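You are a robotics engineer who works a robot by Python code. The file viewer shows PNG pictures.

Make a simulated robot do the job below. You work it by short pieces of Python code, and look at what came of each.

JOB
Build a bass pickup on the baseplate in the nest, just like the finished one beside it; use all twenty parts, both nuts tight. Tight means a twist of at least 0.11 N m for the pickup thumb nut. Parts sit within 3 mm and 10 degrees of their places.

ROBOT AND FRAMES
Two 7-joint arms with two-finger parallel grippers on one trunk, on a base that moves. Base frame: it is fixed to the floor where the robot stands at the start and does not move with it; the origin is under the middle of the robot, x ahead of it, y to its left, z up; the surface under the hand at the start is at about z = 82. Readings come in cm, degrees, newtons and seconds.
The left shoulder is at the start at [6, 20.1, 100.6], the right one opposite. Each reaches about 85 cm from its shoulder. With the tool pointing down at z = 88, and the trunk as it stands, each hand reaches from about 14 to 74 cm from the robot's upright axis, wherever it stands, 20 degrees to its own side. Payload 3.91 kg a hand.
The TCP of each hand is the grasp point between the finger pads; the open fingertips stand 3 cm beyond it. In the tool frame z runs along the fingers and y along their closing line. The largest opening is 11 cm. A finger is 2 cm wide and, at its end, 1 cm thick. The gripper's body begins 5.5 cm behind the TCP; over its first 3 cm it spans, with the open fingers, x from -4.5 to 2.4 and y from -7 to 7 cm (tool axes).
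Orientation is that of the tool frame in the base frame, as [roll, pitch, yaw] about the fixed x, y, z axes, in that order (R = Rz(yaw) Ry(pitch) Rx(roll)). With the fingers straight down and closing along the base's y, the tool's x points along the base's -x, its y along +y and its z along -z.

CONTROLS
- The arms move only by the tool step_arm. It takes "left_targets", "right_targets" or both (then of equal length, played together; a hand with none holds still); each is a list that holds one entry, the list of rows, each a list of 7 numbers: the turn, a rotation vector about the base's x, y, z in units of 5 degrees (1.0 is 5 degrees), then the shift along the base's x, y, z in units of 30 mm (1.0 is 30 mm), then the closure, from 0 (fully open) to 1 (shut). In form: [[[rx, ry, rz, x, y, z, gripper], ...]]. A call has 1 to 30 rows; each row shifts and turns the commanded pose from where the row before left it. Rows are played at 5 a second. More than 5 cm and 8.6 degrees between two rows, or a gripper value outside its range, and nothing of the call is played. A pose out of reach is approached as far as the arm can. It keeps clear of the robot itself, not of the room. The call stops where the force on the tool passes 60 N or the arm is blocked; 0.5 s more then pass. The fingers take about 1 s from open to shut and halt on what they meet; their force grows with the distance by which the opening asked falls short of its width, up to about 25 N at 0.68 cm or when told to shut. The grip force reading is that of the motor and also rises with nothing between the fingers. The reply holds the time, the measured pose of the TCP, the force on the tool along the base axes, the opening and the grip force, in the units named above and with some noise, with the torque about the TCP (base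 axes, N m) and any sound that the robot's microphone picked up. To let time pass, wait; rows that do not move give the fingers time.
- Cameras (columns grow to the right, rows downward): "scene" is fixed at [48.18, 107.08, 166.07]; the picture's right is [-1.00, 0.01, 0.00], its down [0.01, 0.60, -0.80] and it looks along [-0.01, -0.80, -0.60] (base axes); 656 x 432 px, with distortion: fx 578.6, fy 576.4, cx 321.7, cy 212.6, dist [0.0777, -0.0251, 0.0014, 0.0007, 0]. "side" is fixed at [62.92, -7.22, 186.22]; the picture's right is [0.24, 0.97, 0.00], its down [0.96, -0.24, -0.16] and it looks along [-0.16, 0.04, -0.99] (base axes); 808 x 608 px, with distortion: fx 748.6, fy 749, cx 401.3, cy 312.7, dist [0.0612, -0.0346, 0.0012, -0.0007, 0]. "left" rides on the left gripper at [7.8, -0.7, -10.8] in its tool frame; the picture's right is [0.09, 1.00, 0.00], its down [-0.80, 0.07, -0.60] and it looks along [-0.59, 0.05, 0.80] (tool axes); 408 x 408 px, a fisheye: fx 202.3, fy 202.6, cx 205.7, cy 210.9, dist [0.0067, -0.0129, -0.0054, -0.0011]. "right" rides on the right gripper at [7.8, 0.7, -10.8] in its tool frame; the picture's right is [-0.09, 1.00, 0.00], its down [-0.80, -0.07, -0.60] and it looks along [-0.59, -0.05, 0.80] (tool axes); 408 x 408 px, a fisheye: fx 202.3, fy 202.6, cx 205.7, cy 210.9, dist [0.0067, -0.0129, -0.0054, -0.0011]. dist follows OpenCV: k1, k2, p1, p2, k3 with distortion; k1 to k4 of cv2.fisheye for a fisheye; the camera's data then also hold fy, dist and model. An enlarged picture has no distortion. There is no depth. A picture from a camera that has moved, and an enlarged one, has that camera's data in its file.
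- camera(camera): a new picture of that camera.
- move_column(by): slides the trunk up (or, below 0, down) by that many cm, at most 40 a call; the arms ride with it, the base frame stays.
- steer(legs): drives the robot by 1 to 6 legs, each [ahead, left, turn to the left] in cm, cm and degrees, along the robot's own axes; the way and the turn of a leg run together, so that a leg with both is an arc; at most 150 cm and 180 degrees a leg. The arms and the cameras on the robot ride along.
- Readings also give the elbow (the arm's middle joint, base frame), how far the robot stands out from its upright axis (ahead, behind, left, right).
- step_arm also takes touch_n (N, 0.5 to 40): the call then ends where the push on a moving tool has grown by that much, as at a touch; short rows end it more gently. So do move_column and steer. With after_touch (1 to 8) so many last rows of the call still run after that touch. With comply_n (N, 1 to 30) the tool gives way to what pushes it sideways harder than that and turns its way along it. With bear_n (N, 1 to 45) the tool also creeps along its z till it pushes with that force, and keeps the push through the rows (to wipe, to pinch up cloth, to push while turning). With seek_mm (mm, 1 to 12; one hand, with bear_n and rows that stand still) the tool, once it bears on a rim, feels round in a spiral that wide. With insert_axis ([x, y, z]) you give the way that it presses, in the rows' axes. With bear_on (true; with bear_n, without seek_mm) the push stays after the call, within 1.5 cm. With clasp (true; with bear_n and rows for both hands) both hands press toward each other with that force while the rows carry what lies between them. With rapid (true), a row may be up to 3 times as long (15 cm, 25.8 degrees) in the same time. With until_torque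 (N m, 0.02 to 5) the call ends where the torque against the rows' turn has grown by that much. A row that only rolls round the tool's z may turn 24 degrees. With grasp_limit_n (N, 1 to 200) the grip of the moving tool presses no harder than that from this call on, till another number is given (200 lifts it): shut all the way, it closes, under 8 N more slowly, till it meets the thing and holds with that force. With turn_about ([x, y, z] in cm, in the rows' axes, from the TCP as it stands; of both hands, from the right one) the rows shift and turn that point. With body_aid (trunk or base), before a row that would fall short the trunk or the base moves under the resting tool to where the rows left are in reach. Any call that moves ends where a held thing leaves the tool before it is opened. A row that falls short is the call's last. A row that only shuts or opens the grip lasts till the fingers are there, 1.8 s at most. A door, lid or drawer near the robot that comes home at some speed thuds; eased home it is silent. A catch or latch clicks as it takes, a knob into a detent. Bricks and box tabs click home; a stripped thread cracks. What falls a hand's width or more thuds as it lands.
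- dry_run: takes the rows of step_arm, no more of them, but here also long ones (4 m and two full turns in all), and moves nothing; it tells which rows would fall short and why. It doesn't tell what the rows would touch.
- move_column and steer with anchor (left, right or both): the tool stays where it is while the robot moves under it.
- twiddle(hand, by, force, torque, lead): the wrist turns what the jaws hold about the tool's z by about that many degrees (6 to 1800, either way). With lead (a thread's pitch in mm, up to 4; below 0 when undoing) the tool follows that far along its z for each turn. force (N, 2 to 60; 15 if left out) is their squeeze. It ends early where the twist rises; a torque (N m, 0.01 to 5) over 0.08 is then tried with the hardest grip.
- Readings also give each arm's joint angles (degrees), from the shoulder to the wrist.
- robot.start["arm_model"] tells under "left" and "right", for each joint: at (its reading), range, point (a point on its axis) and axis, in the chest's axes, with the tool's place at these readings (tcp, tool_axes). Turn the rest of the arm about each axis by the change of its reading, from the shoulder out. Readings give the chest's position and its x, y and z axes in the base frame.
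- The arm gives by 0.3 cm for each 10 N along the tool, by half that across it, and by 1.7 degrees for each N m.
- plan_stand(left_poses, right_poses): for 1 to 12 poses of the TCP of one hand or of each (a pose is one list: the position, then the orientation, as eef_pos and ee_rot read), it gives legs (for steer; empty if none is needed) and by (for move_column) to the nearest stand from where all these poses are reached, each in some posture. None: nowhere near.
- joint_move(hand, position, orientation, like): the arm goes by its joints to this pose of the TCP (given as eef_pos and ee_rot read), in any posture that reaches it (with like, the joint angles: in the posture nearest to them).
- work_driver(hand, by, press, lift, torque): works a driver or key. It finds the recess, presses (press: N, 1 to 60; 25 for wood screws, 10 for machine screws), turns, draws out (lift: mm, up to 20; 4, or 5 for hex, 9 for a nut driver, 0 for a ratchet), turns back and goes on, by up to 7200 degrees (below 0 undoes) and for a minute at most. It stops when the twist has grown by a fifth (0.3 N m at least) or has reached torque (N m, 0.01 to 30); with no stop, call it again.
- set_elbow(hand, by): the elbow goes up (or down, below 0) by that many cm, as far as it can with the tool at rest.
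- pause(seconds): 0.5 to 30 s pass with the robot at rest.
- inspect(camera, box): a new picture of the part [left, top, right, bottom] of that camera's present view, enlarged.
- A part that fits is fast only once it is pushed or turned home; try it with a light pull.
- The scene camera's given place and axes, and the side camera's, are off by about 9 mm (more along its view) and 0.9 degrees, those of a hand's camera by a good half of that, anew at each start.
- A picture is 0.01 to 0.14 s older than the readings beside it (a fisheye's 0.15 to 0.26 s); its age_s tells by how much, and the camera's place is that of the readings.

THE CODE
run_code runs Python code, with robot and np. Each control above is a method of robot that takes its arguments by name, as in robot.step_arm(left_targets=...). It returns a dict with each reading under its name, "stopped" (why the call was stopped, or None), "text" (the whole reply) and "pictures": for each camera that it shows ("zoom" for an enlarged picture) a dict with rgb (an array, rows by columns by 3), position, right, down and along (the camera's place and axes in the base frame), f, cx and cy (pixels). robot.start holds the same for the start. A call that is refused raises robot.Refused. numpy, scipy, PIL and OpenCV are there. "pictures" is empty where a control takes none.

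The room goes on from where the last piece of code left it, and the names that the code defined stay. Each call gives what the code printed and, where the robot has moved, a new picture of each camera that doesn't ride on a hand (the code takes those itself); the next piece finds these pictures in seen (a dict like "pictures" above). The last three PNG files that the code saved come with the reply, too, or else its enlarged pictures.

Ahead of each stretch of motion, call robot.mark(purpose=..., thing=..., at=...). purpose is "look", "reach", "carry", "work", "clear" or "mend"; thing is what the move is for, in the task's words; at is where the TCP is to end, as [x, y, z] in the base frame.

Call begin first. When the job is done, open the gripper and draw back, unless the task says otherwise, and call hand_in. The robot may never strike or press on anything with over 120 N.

Request:
begin()

```text
The code runs in /workdir/runs/start0.
time: 0.0
left_eef_pos: [43.13, 10.88, 109.89]
left_ee_rot: [-179.9, -0.1, 180.0]
left_contact_force: [-0.8, -0.7, 0.2]
left_ft_torque: [0.02, 0.03, -0.03]
left_opening: 11.02
left_grip_force: 0.1
left_joint angles: [-25.1, 19.3, 2.5, 84.0, -18.6, 86.4, 30.3]
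left_elbow: [16.62, 26.55, 132.09]
right_eef_pos: [40.79, -18.07, 115.8]
right_ee_rot: [-180.0, -0.1, 179.9]
right_contact_force: [-0.7, 0.1, 0.0]
right_ft_torque: [-0.01, 0.0, 0.01]
right_opening: 10.99
right_grip_force: 0.2
right_joint angles: [-11.3, 10.7, 13.5, 80.3, -20.8, 97.5, 23.5]
right_elbow: [12.46, -30.45, 132.28]
trunk travel left (down, up): [-45.0, 14.0]
robot x, y, heading: [0.06, -0.29, -0.2]
stands out: [48.3, 28.7, 34.0, 37.9]
chest position: [0.19, -0.07, 100.56]
chest axes: [[1.0, 0.0, -0.0016], [0.0, 1.0, 0.0002], [0.0016, -0.0002, 1.0]]
at 0 s; pictures: scene, side
```

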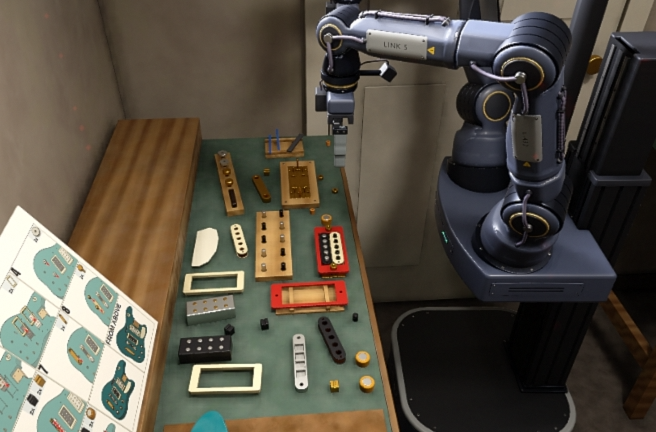

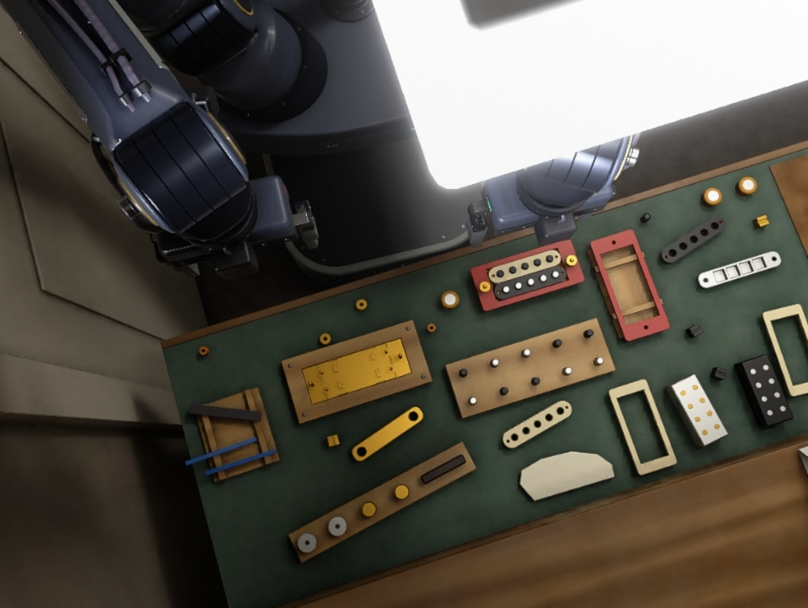

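```python
import os, json
from PIL import Image
print(robot.start.keys())
print(robot.start['arm_model'])
def sv(p,name):
    Image.fromarray(p['rgb'].astype(np.uint8)).save(name)
def zoom(cam,box,name=None):
    r=robot.inspect(camera=cam,box=box)
    p=r['pictures']['zoom']
    if name: sv(p,name)
    return p
p=zoom('side',[460,220,600,325],'a.png'); print({k:v for k,v in p.items() if k!='rgb'},p['rgb'].shape)
p=zoom('side',[270,300,440,430],'b.png')
p=zoom('scene',[295,205,375,285],'c.png')
```

```text
dict_keys(['stopped', 'text', 'time', 'left_eef_pos', 'left_ee_rot', 'left_contact_force', 'left_ft_torque', 'left_opening', 'left_grip_force', 'left_joint angles', 'left_elbow', 'right_eef_pos', 'right_ee_rot', 'right_contact_force', 'right_ft_torque', 'right_opening', 'right_grip_force', 'right_joint angles', 'right_elbow', 'trunk travel left (down, up)', 'robot x, y, heading', 'stands out', 'chest position', 'chest axes', 'pictures', 'arm_model'])
{'left': {'at': [-25.05, 19.32, 2.52, 84.05, -18.59, 86.4, 30.27], 'range': [[-129.0, 129.0], [-84.0, 118.0], [-147.0, 147.0], [2.0, 152.0], [-164.0, 164.0], [-115.0, 115.0], [-172.0, 172.0]], 'point': [[5.87, 14.64, -15.09], [5.84, 20.16, 0.03], [8.87, 22.11, 9.51], [15.93, 26.65, 31.63], [24.53, 21.63, 31.02], [42.82, 10.96, 29.73], [42.84, 10.95, 22.73]], 'axis': [[-0.0015, 0.3431, 0.9393], [0.4239, 0.8509, -0.3101], [-0.2983, -0.1921, -0.9349], [0.4612, 0.8286, -0.3174], [-0.8621, 0.5031, 0.0608], [0.5041, 0.8637, 0.0008], [-0.0021, 0.0003, 1.0]], 'slides': [False, False, False, False, False, False, False], 'tcp': [42.87, 10.95, 9.23], 'tool_axes': [[-1.0, 0.0, -0.0021], [0.0, 1.0, -0.0003], [0.0021, -0.0003, -1.0]]}, 'right': {'at': [-11.25, 10.66, 13.46, 80.28, -20.81, 97.52, 23.45], 'range': [[-129.0, 129.0], [-84.0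, 118.0], [-147.0, 147.0], [2.0, 152.0], [-164.0, 164.0], [-115.0, 115.0], [-172.0, 172.0]], 'point': [[5.87, -14.61, -15.08], [5.84, -20.12, 0.04], [7.67, -23.19, 9.53], [11.93, -30.36, 31.67], [21.01, -26.43, 32.99], [40.31, -18.08, 35.81], [40.32, -18.08, 28.81]], 'axis': [[0.0015, 0.3427, -0.9394], [-0.1956, 0.9214, 0.3358], [0.18, -0.3029, 0.9359], [-0.4146, 0.8394, 0.3514], [0.9096, 0.3936, 0.1329], [-0.3971, 0.9178, -0.0008], [0.0022, 0.0001, -1.0]], 'slides': [False, False, False, False, False, False, False], 'tcp': [40.35, -18.08, 15.31], 'tool_axes': [[-1.0, 0.001, -0.0022], [0.001, 1.0, 0.0001], [0.0022, 0.0001, -1.0]]}}
{'position': array([ 62.92,  -7.22, 186.22]), 'right': array([0.2449, 0.9695, 0.    ]), 'down': array([ 0.9568, -0.2417, -0.1617]), 'along': array([-0.1568,  0.0396, -0.9868]), 'f': 4339.4, 'cx': -340.0, 'cy': 537.4, 'age_s': 0.113} (609, 808, 3)
at 0 s; pictures: a.png, b.png, c.png
```

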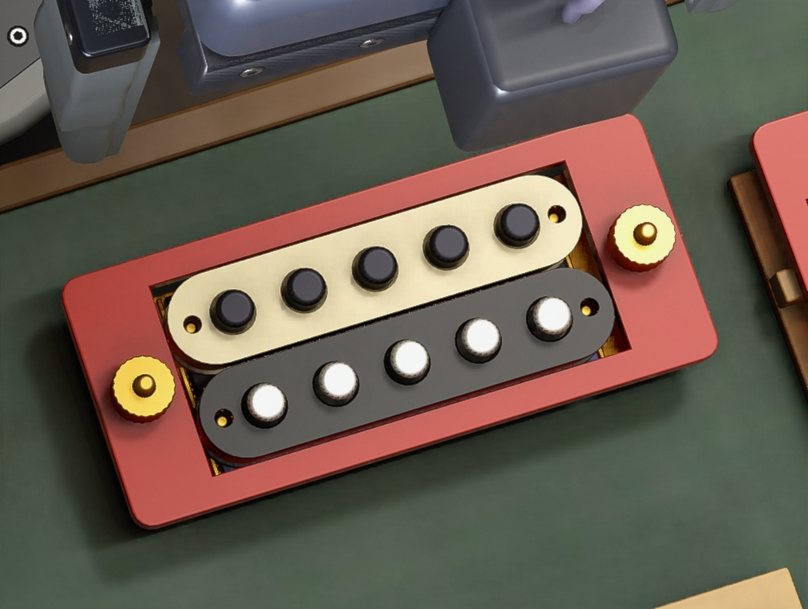

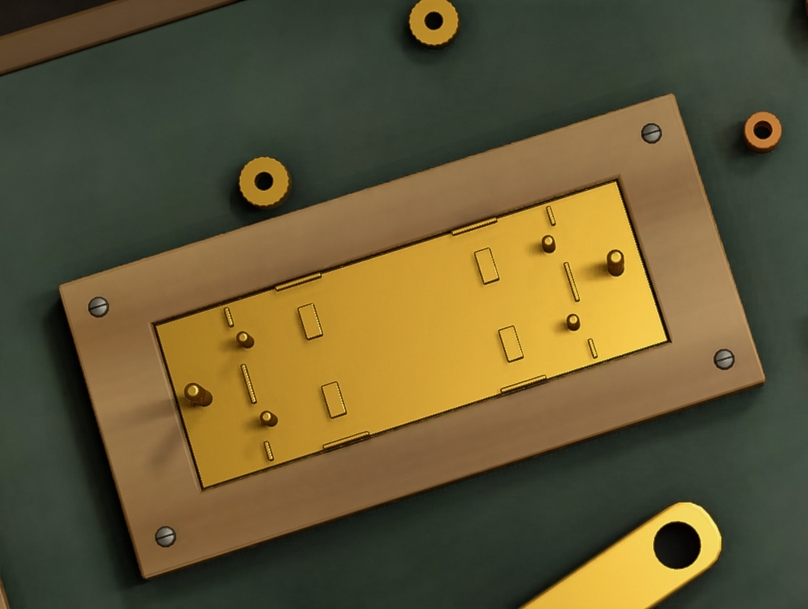

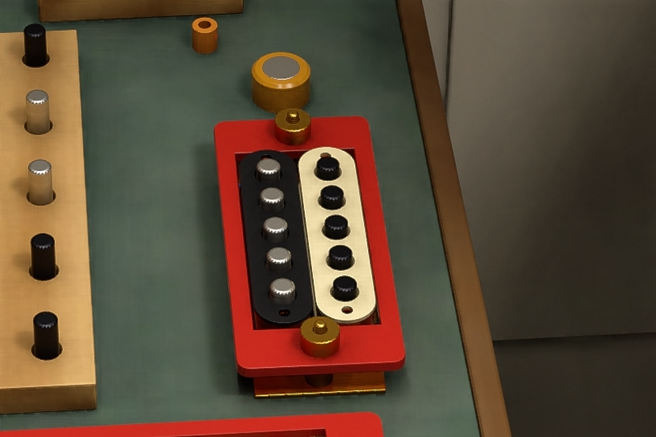

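```python
p=zoom('side',[175,335,315,495],'a.png')
p=zoom('side',[280,400,490,575],'b.png')
p=zoom('side',[435,305,625,460],'c.png')
```

```text
at 0 s; pictures: a.png, b.png, c.png
```

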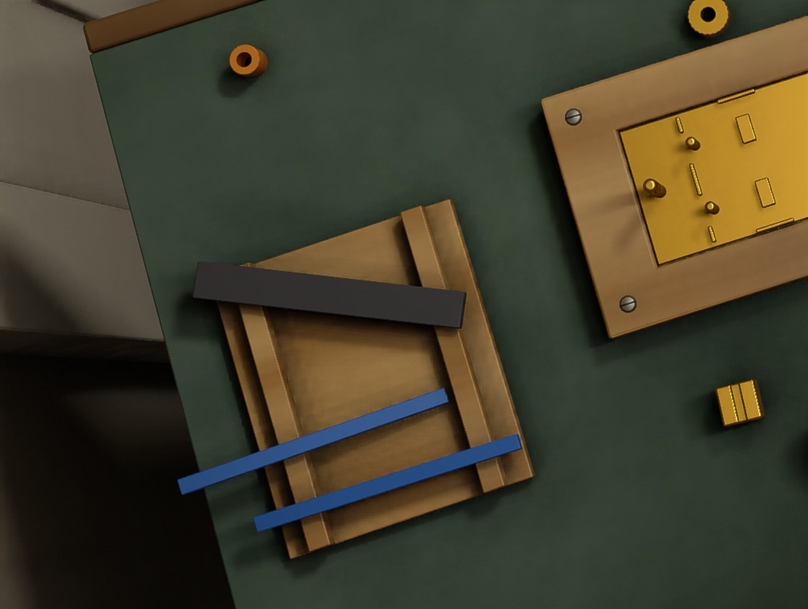

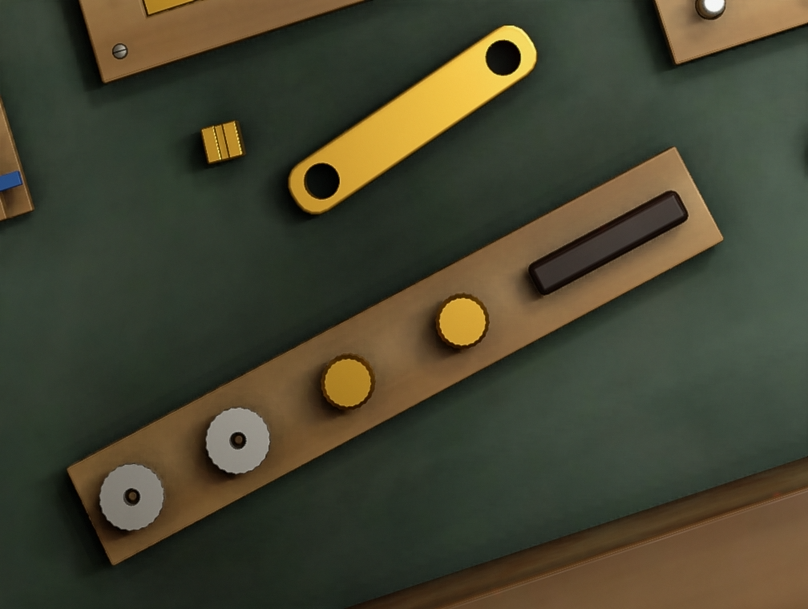

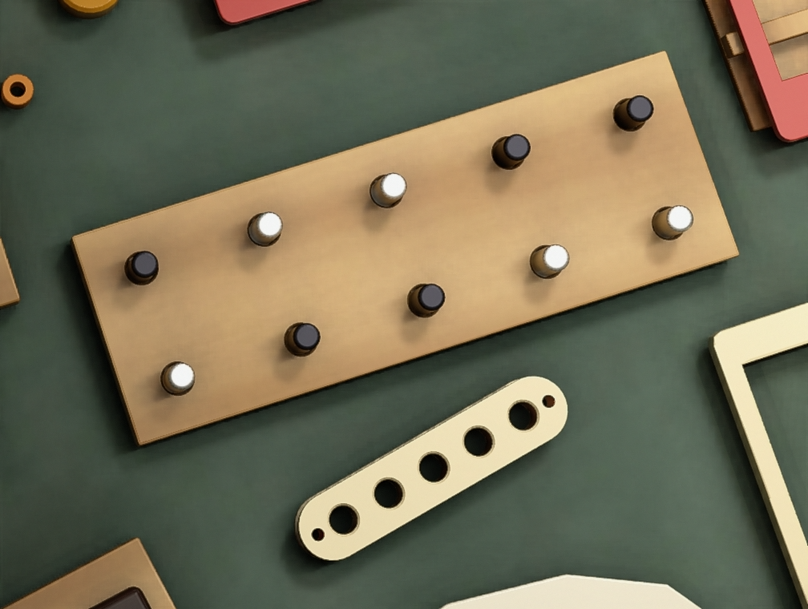

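```python
p=zoom('side',[570,200,740,350],'a.png')
p=zoom('side',[660,160,808,300],'b.png')
p=zoom('side',[600,300,808,490],'c.png')
```

```text
at 0 s; pictures: a.png, b.png, c.png
```

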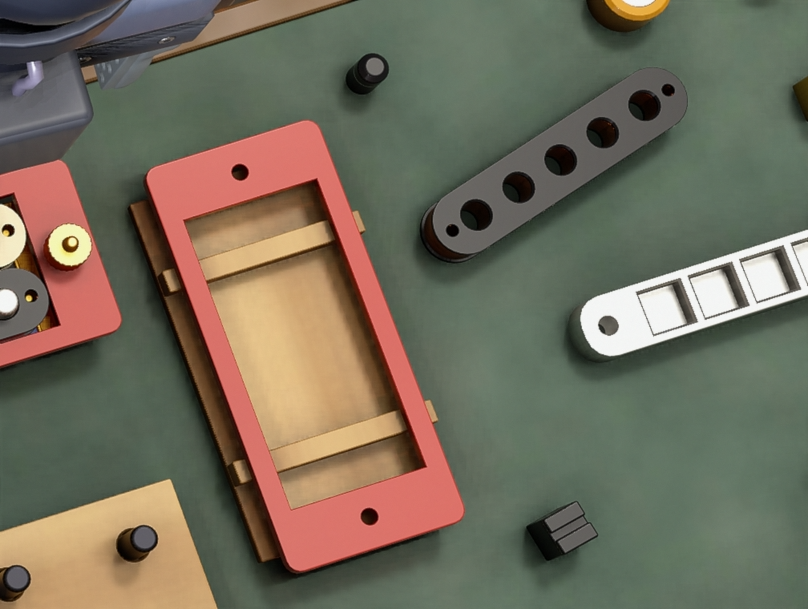

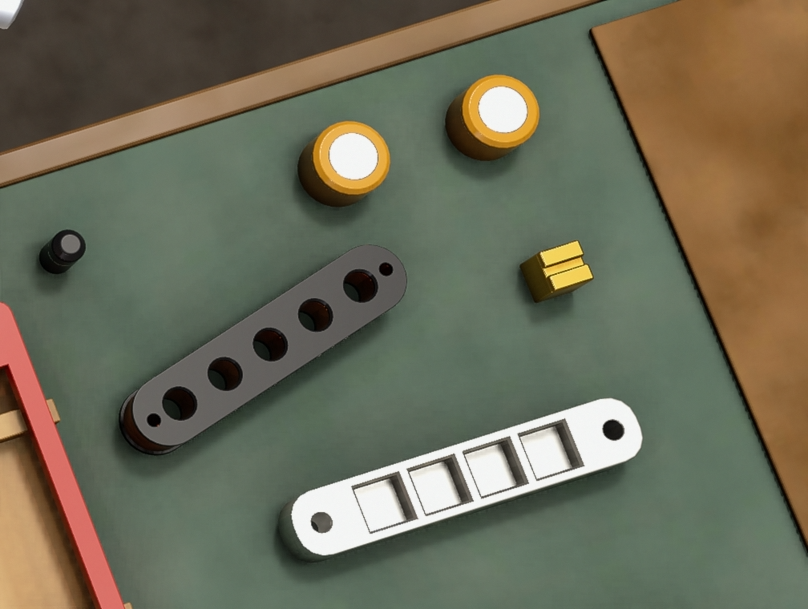

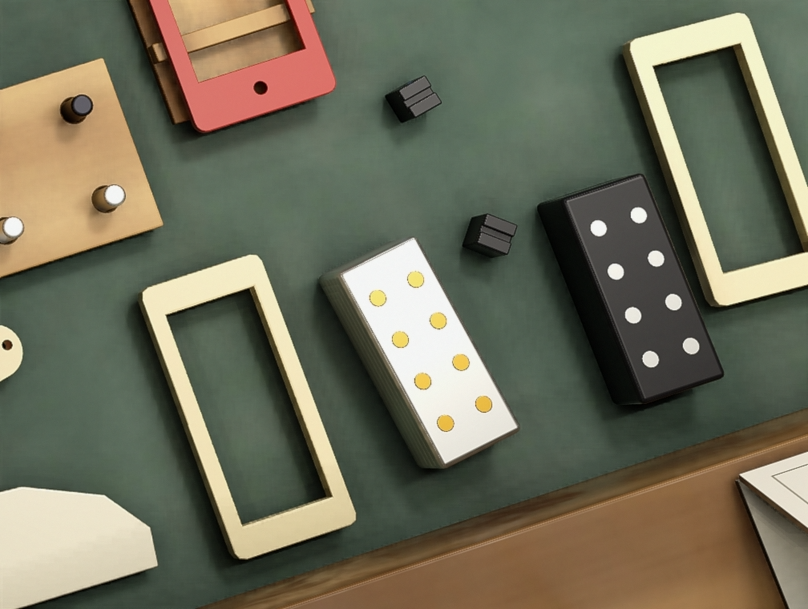

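```python
p=zoom('scene',[240,125,350,215],'a.png')
p=zoom('scene',[255,265,375,345],'b.png')
p=zoom('scene',[0,190,180,432],'c.png')
```

```text
at 0 s; pictures: a.png, b.png, c.png
```

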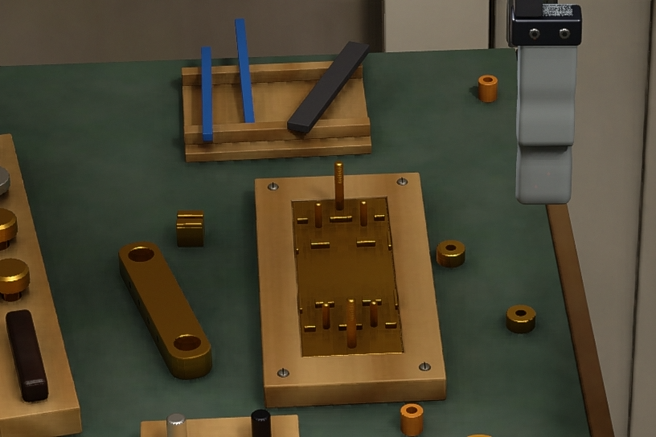

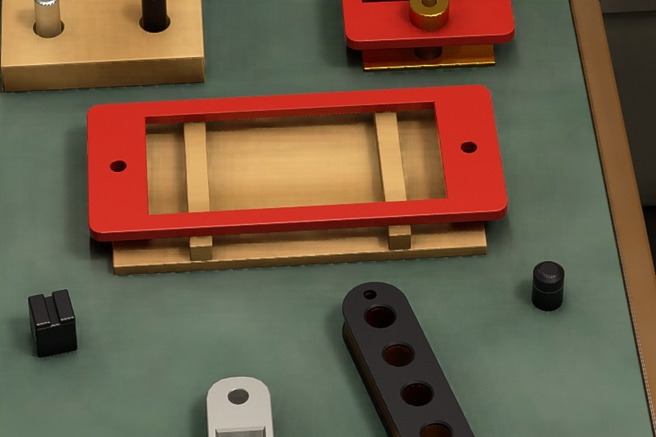

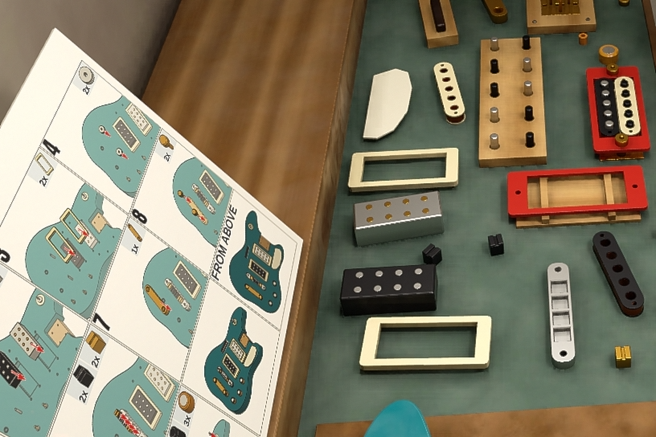

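```python
p=zoom('scene',[275,155,325,210],'a.png')
p=zoom('scene',[310,245,356,280],'b.png')
L=robot.camera(camera='left')['pictures']['left']; R=robot.camera(camera='right')['pictures']['right']
print({k:v for k,v in L.items() if k!='rgb'});print({k:v for k,v in R.items() if k!='rgb'})
im=np.hstack([L['rgb'],R['rgb']]); Image.fromarray(im).resize((1632,816),Image.LANCZOS).save('c.png')
print({k:{a:b for a,b in v.items() if a!='rgb'} for k,v in robot.start['pictures'].items()})
```

```text
{'position': array([ 35.37,  10.25, 120.47]), 'right': array([-8.87e-02,  9.96e-01, -5.00e-04]), 'down': array([0.802 , 0.0717, 0.593 ]), 'along': array([ 0.5907,  0.0522, -0.8052]), 'f': 202.3, 'cx': 205.7, 'cy': 210.9, 'fy': 202.6, 'dist': array([ 0.0067, -0.0129, -0.0054, -0.0011]), 'model': 'fisheye', 'age_s': 0.185}
{'position': array([ 32.85, -17.43, 126.58]), 'right': array([8.94e-02, 9.96e-01, 5.00e-04]), 'down': array([ 0.8019, -0.0722,  0.5931]), 'along': array([ 0.5908, -0.0526, -0.8051]), 'f': 202.3, 'cx': 205.7, 'cy': 210.9, 'fy': 202.6, 'dist': array([ 0.0067, -0.0129, -0.0054, -0.0011]), 'model': 'fisheye', 'age_s': 0.225}
{'scene': {'position': array([ 48.18, 107.08, 166.07]), 'right': array([-0.9999,  0.0123,  0.    ]), 'down': array([ 0.0074,  0.6014, -0.7989]), 'along': array([-0.0098, -0.7988, -0.6015]), 'f': 578.6, 'cx': 321.7, 'cy': 212.6, 'fy': 576.4, 'dist': array([ 0.0777, -0.0251,  0.0014,  0.0007,  0.    ]), 'model': 'radial', 'age_s': 0.128}, 'right': {'position': array([ 32.85, -17.43, 126.58]), 'right': array([8.94e-02, 9.96e-01, 5.00e-04]), 'down': array([ 0.8019, -0.0722,  0.5931]), 'along': array([ 0.5908, -0.0526, -0.8051]), 'f': 202.3, 'cx': 205.7, 'cy': 210.9, 'fy': 202.6, 'dist': array([ 0.0067, -0.0129, -0.0054, -0.0011]), 'model': 'fisheye', 'age_s':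 0.225}, 'left': {'position': array([ 35.37,  10.25, 120.47]), 'right': array([-8.87e-02,  9.96e-01, -5.00e-04]), 'down': array([0.802 , 0.0717, 0.593 ]), 'along': array([ 0.5907,  0.0522, -0.8052]), 'f': 202.3, 'cx': 205.7, 'cy': 210.9, 'fy': 202.6, 'dist': array([ 0.0067, -0.0129, -0.0054, -0.0011]), 'model': 'fisheye', 'age_s': 0.185}, 'side': {'position': array([ 62.92,  -7.22, 186.22]), 'right': array([0.2449, 0.9695, 0.    ]), 'down': array([ 0.9568, -0.2417, -0.1617]), 'along': array([-0.1568,  0.0396, -0.9868]), 'f': 748.6, 'cx': 401.3, 'cy': 312.7, 'fy': 749.0, 'dist': array([ 0.0612, -0.0346,  0.0012, -0.0007,  0.    ]), 'model': 'radial', 'age_s': 0.113}}
at 0 s; pictures: a.png, b.png, c.png
```

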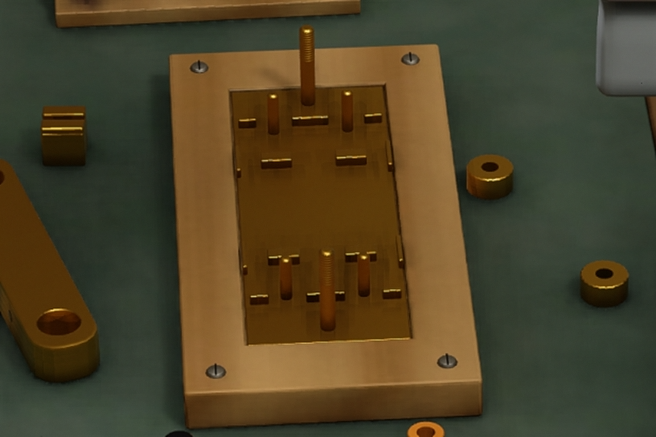

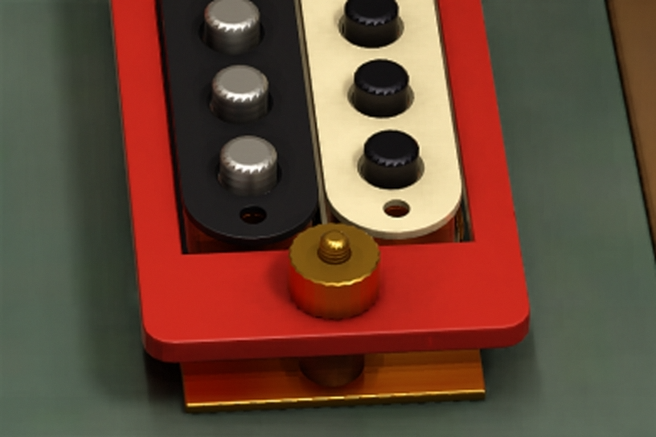

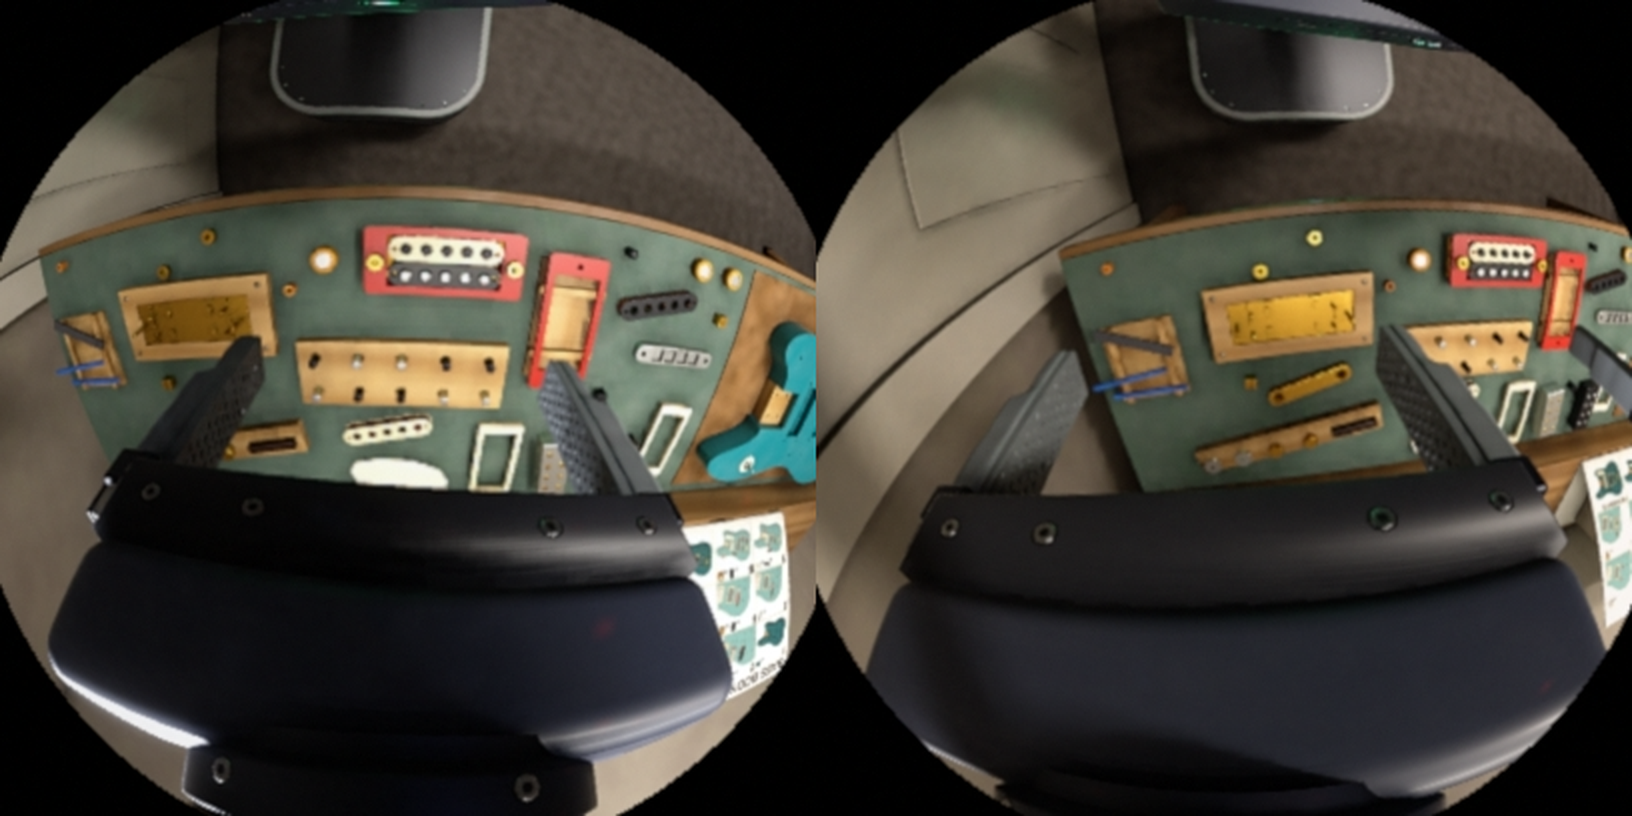

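```python
import pickle
DB={}
def Z(cam,box,key,save=None,scale=1):
    r=robot.inspect(camera=cam,box=[int(b) for b in box])
    p=dict(r['pictures']['zoom']); p['cam']=cam
    p['rd']={k:r.get(k) for k in ['left_eef_pos','left_ee_rot','right_eef_pos','right_ee_rot','left_opening','right_opening','time']}
    DB[key]=p
    if save:
        im=Image.fromarray(p['rgb'].astype(np.uint8))
        if scale!=1: im=im.resize((int(im.width*scale),int(im.height*scale)),Image.BICUBIC)
        im.save(save)
    return p
p=Z('left',[175,90,275,170],'L0_model','a.png',2);print({k:v for k,v in p.items() if k!='rgb'},p['rgb'].shape)
p=Z('right',[305,100,375,170],'R0_model','b.png',2);print({k:v for k,v in p.items() if k!='rgb'},p['rgb'].shape)
p=Z('right',[185,105,295,195],'R0_nest','c.png',2)
print(robot.inspect(camera='right',box=[185,105,295,195])['text'])
```

```text
{'position': array([ 35.37,  10.25, 120.47]), 'right': array([-8.87e-02,  9.96e-01, -5.00e-04]), 'down': array([0.802 , 0.0717, 0.593 ]), 'along': array([ 0.5907,  0.0522, -0.8052]), 'f': 699.6, 'cx': 121.5, 'cy': 525.1, 'age_s': 0.185, 'cam': 'left', 'rd': {'left_eef_pos': None, 'left_ee_rot': None, 'right_eef_pos': None, 'right_ee_rot': None, 'left_opening': None, 'right_opening': None, 'time': None}} (408, 408, 3)
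{'position': array([ 32.85, -17.43, 126.58]), 'right': array([8.94e-02, 9.96e-01, 5.00e-04]), 'down': array([ 0.8019, -0.0722,  0.5931]), 'along': array([ 0.5908, -0.0526, -0.8051]), 'f': 508.6, 'cx': -275.8, 'cy': 484.1, 'age_s': 0.225, 'cam': 'right', 'rd': {'left_eef_pos': None, 'left_ee_rot': None, 'right_eef_pos': None, 'right_ee_rot': None, 'left_opening': None, 'right_opening': None, 'time': None}} (408, 408, 3)
3.15 times; it has an f, cx and cy of its own
at 0 s; pictures: a.png, b.png, c.png
```

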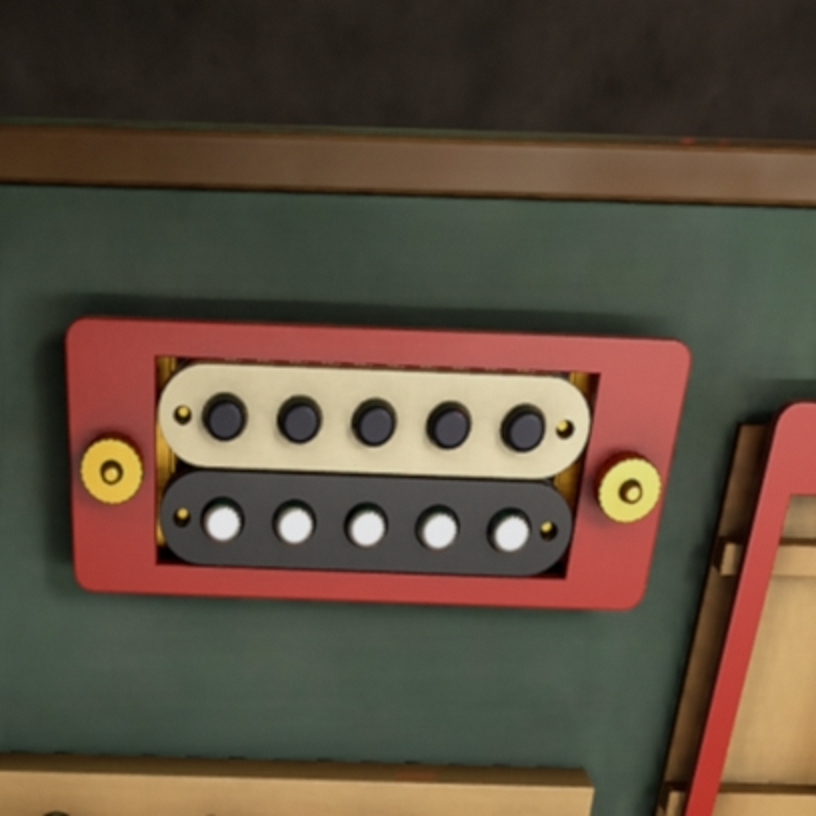

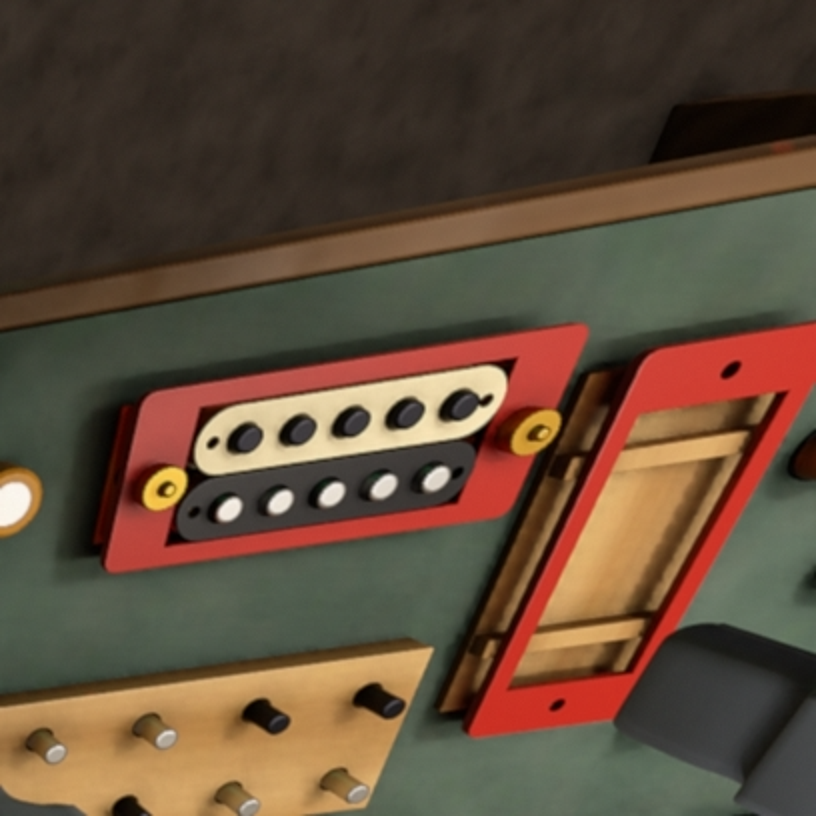

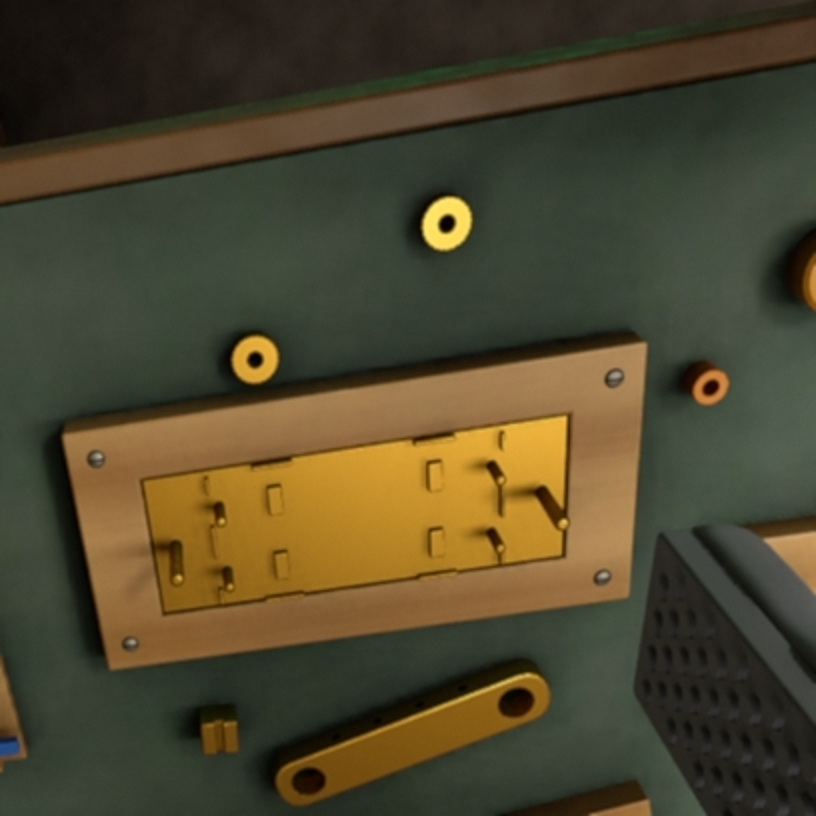

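```python
r=robot.camera(camera='left'); print(r.keys()); print(r['text'])
for i in range(5):
    r=robot.pause(seconds=0.5)
    print(r['time'],r['left_eef_pos'],r['left_ee_rot'],r['right_eef_pos'],r['right_ee_rot'],r['right_contact_force'],r['right_opening'], r['chest position'])
    p=robot.camera(camera='right')['pictures']['right']; print('   ',p['position'],p['right'],p['along'])
print(r['text'])
```

```text
dict_keys(['stopped', 'text', 'taken', 'pictures'])
taken
0.5 [43.14, 10.86, 109.93] [-179.9, -0.1, 180.0] [40.81, -18.09, 115.83] [-180.0, -0.1, 179.9] [-1.0, 0.7, 0.0] 10.99 [0.19, -0.07, 100.56]
    [ 32.88 -17.45 126.62] [8.93e-02 9.96e-01 6.00e-04] [ 0.5896 -0.0524 -0.8059]
1.0 [43.14, 10.86, 109.92] [-179.9, -0.1, 180.0] [40.81, -18.09, 115.83] [-180.0, -0.1, 179.9] [-0.2, -0.3, 0.6] 10.99 [0.19, -0.07, 100.56]
    [ 32.88 -17.45 126.62] [8.94e-02 9.96e-01 6.00e-04] [ 0.5899 -0.0524 -0.8058]
1.5 [43.14, 10.86, 109.93] [-179.9, -0.1, 180.0] [40.81, -18.09, 115.83] [-180.0, -0.1, 179.9] [0.5, -0.4, 0.0] 10.99 [0.19, -0.07, 100.56]
    [ 32.88 -17.45 126.62] [8.94e-02 9.96e-01 6.00e-04] [ 0.5899 -0.0524 -0.8057]
2.0 [43.14, 10.86, 109.93] [-179.9, -0.1, 180.0] [40.81, -18.09, 115.83] [-180.0, -0.1, 179.9] [0.1, 0.9, 0.1] 10.99 [0.19, -0.07, 100.56]
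    [ 32.88 -17.45 126.62] [8.94e-02 9.96e-01 6.00e-04] [ 0.5899 -0.0525 -0.8057]
2.5 [43.14, 10.86, 109.93] [-179.9, -0.1, 180.0] [40.81, -18.09, 115.83] [-180.0, -0.1, 179.9] [0.6, -0.7, -0.5] 10.99 [0.19, -0.07, 100.56]
    [ 32.88 -17.45 126.62] [8.94e-02 9.96e-01 6.00e-04] [ 0.5899 -0.0524 -0.8057]
time: 2.5
left_eef_pos: [43.14, 10.86, 109.93]
left_ee_rot: [-179.9, -0.1, 180.0]
left_contact_force: [0.2, -0.6, 0.2]
left_mean force: [0.02, -0.21, 0.22]
left_ft_torque: [0.0, 0.01, 0.03]
left_opening: 11.02
left_grip_force: 0.1
left_joint angles: [-25.1, 19.4, 2.5, 83.9, -18.6, 86.5, 30.3]
left_elbow: [16.31, 26.63, 132.25]
right_eef_pos: [40.81, -18.09, 115.83]
right_ee_rot: [-180.0, -0.1, 179.9]
right_contact_force: [0.6, -0.7, -0.5]
right_mean force: [0.21, 0.06, 0.15]
right_ft_torque: [-0.02, 0.02, -0.04]
right_opening: 10.99
right_grip_force: 0.1
right_joint angles: [-11.2, 10.7, 13.4, 80.1, -20.8, 97.6, 23.4]
right_elbow: [12.31, -30.21, 132.22]
trunk travel left (down, up): [-45.0, 14.0]
robot x, y, heading: [0.06, -0.29, -0.2]
stands out: [48.4, 28.7, 34.0, 37.9]
chest position: [0.19, -0.07, 100.56]
chest axes: [[1.0, 0.0, -0.0016], [0.0, 1.0, 0.0002], [0.0016, -0.0002, 1.0]]
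at 3 s; pictures: scene, side
```

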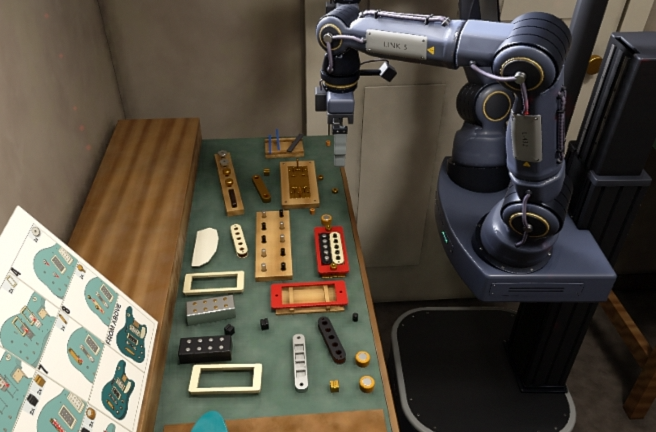

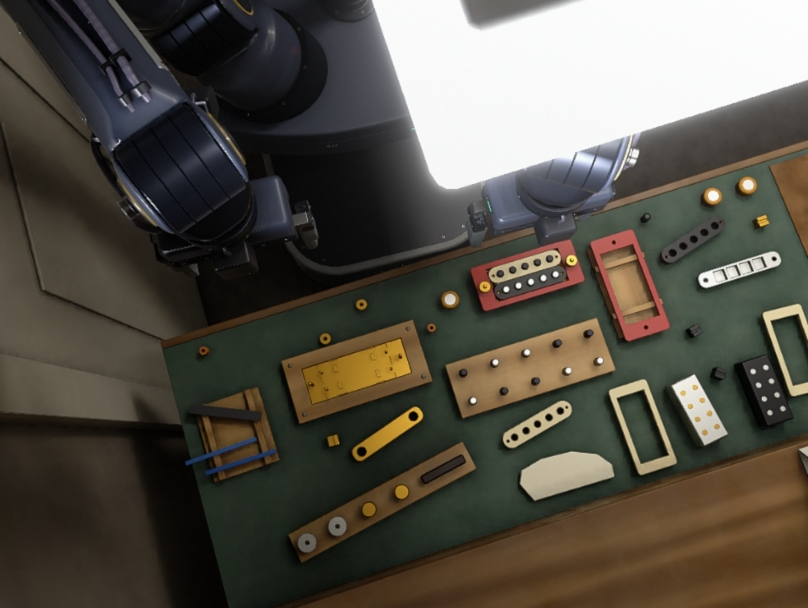

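```python
import time, cv2
from scipy.spatial.transform import Rotation as Rot
from scipy.optimize import least_squares, minimize
from scipy import ndimage as ndi
from PIL import ImageDraw
CORR={c:np.zeros(6) for c in ['scene','side','left','right']}   # rotvec(rad), shift(cm) in the camera's own axes
def pose(p,corr=None):
    c=(corr or CORR)[p['cam']]
    R0=np.stack([p['right'],p['down'],p['along']],1)
    u,s,vt=np.linalg.svd(R0); R0=u@vt
    return R0@Rot.from_rotvec(c[:3]).as_matrix(), np.array(p['position'])+R0@c[3:6]
def proj(p,X,corr=None):
    R,t=pose(p,corr); Xc=(np.atleast_2d(X)-t)@R
    if p.get('model')=='fisheye':
        r=np.hypot(Xc[:,0],Xc[:,1]); th=np.arctan2(r,Xc[:,2]); k=p['dist']
        td=th*(1+k[0]*th**2+k[1]*th**4+k[2]*th**6+k[3]*th**8)
        uv=np.stack([p['f']*td*Xc[:,0]/r+p['cx'],p['fy']*td*Xc[:,1]/r+p['cy']],1)
    elif p.get('model')=='radial':
        x=Xc[:,0]/Xc[:,2];y=Xc[:,1]/Xc[:,2];r2=x*x+y*y;k=p['dist'];g=1+k[0]*r2+k[1]*r2**2+k[4]*r2**3
        uv=np.stack([p['f']*(x*g+2*k[2]*x*y+k[3]*(r2+2*x*x))+p['cx'],p['fy']*(y*g+k[2]*(r2+2*y*y)+2*k[3]*x*y)+p['cy']],1)
    else:
        uv=np.stack([p['f']*Xc[:,0]/Xc[:,2]+p['cx'],p['f']*Xc[:,1]/Xc[:,2]+p['cy']],1)
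    return uv if np.ndim(X)>1 else uv[0]
def ray(p,uv,corr=None):
    R,t=pose(p,corr)
    if p.get('model') in('fisheye','radial'):
        K=np.array([[p['f'],0,p['cx']],[0,p['fy'],p['cy']],[0,0,1]])
        a=np.array(uv,float).reshape(1,1,2)
        xy=(cv2.fisheye.undistortPoints(a,K,np.array(p['dist'])) if p['model']=='fisheye' else cv2.undistortPoints(a,K,np.array(p['dist']))).ravel()
    else: xy=[(uv[0]-p['cx'])/p['f'],(uv[1]-p['cy'])/p['f']]
    d=R@np.array([xy[0],xy[1],1.]); return t,d/np.linalg.norm(d)
def onz(p,uv,z,corr=None):
    t,d=ray(p,uv,corr); return t+d*(z-t[2])/d[2]
def tri(obs,corr=None):
    A=np.zeros((3,3));b=np.zeros(3);rs=[]
    for p,uv in obs:
        t,d=ray(p,uv,corr);M=np.eye(3)-np.outer(d,d);A+=M;b+=M@t;rs.append((t,M))
    X=np.linalg.solve(A,b); return X,[round(float(np.linalg.norm(M@(X-t))),3) for t,M in rs]
def full(cam):
    p=dict(robot.camera(camera=cam)['pictures'][cam]);p['cam']=cam;return p
t0=time.time()
F={c:full(c) for c in CORR}
print(time.time()-t0)
picks={'N1':{'side':(325,339),'scene':(315.5,177),'right':(222,136),'left':(82,136)},
'N2':{'side':(362,305),'scene':(324.5,190),'right':(249.5,118.5),'left':(104,118.5)},
'V1':{'side':(203,351),'right':(145,134.5),'left':(31,133.5)},
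'V2':{'side':(431.5,328),'scene':(311,208),'right':(287,143.5),'left':(145,145)},
'K1':{'side':(450,299),'scene':(326,218),'right':(302,129.5),'left':(161.5,130)},
'K2':{'side':(713,197),'scene':(363,357),'left':(352,135)}}
for k,v in picks.items(): print(k,tri([(F[c],uv) for c,uv in v.items()]))
```

```text
4.756471872329712
N1 (array([ 46.5600865 , -14.83335852,  83.95986509]), [1.255, 2.151, 1.834, 1.095])
N2 (array([43.39596536, -8.80060402, 84.27794436]), [1.151, 2.92, 2.369, 1.315])
V1 (array([ 43.75184978, -31.99054232,  81.76600504]), [1.267, 0.959, 0.589])
V2 (array([48.3412448 , -0.30198112, 84.96315564]), [1.668, 1.635, 1.701, 0.999])
K1 (array([45.04171845,  3.12933722, 84.99546129]), [1.711, 1.327, 1.803, 0.704])
K2 (array([40.32024581, 42.09519673, 84.97969729]), [1.547, 0.546, 1.363])
at 3 s; pictures: none, as the robot has not moved
```

```python
t0=time.time()
Z('side',[460,220,600,325],'S_model')
Z('side',[270,300,440,430],'S_nest')
Z('side',[175,335,315,495],'S_rack')
Z('side',[435,305,625,460],'S_poles')
Z('side',[570,200,740,350],'S_ring')
Z('side',[660,160,808,300],'S_bob')
Z('scene',[295,205,375,285],'C_model')
Z('scene',[240,125,350,215],'C_nest')
Z('scene',[255,265,375,345],'C_ring')
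Z('scene',[215,200,325,290],'C_poles','a.png')
Z('scene',[285,305,395,400],'C_bob','b.png')
Z('left',[175,90,275,170],'L0_model')
Z('right',[305,100,375,170],'R0_model')
Z('right',[185,105,295,195],'R0_nest')
Z('right',[120,120,200,215],'R0_rack','c.png',2)
print(time.time()-t0)
```

```text
16.3972225189209
at 3 s; pictures: a.png, b.png, c.png
```

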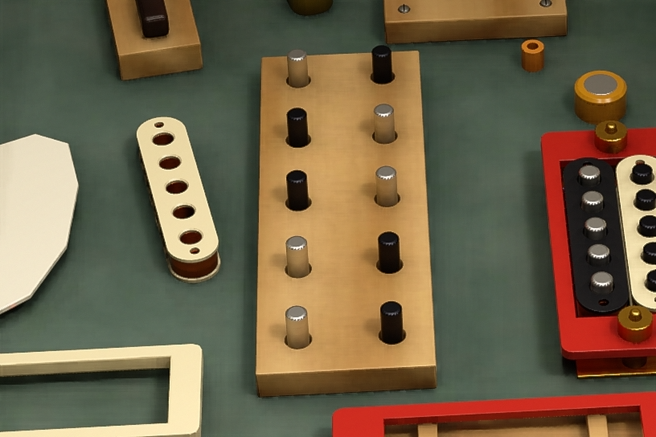

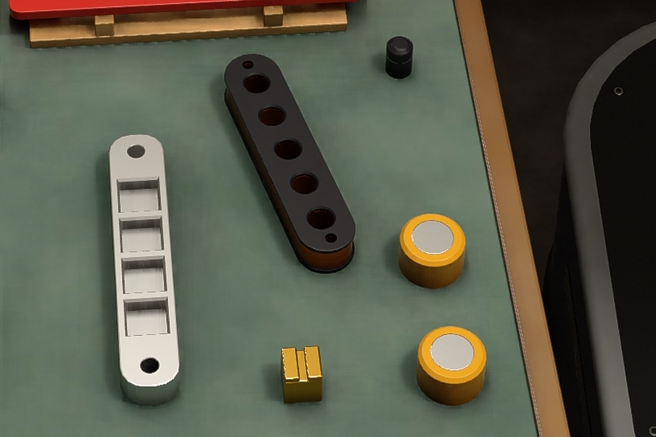

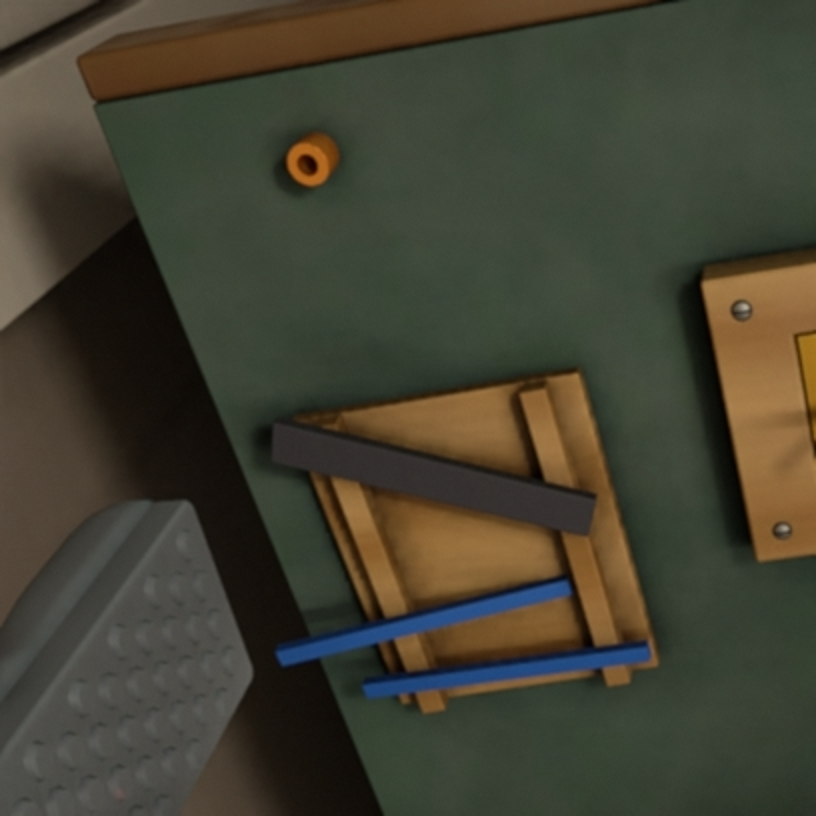

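```python
Z('left',[140,140,265,235],'L0_poles','a.png',2)
Z('left',[260,110,375,200],'L0_ring','b.png',2)
Z('left',[60,105,170,190],'L0_nest','c.png',2)
```

```text
at 3 s; pictures: a.png, b.png, c.png
```

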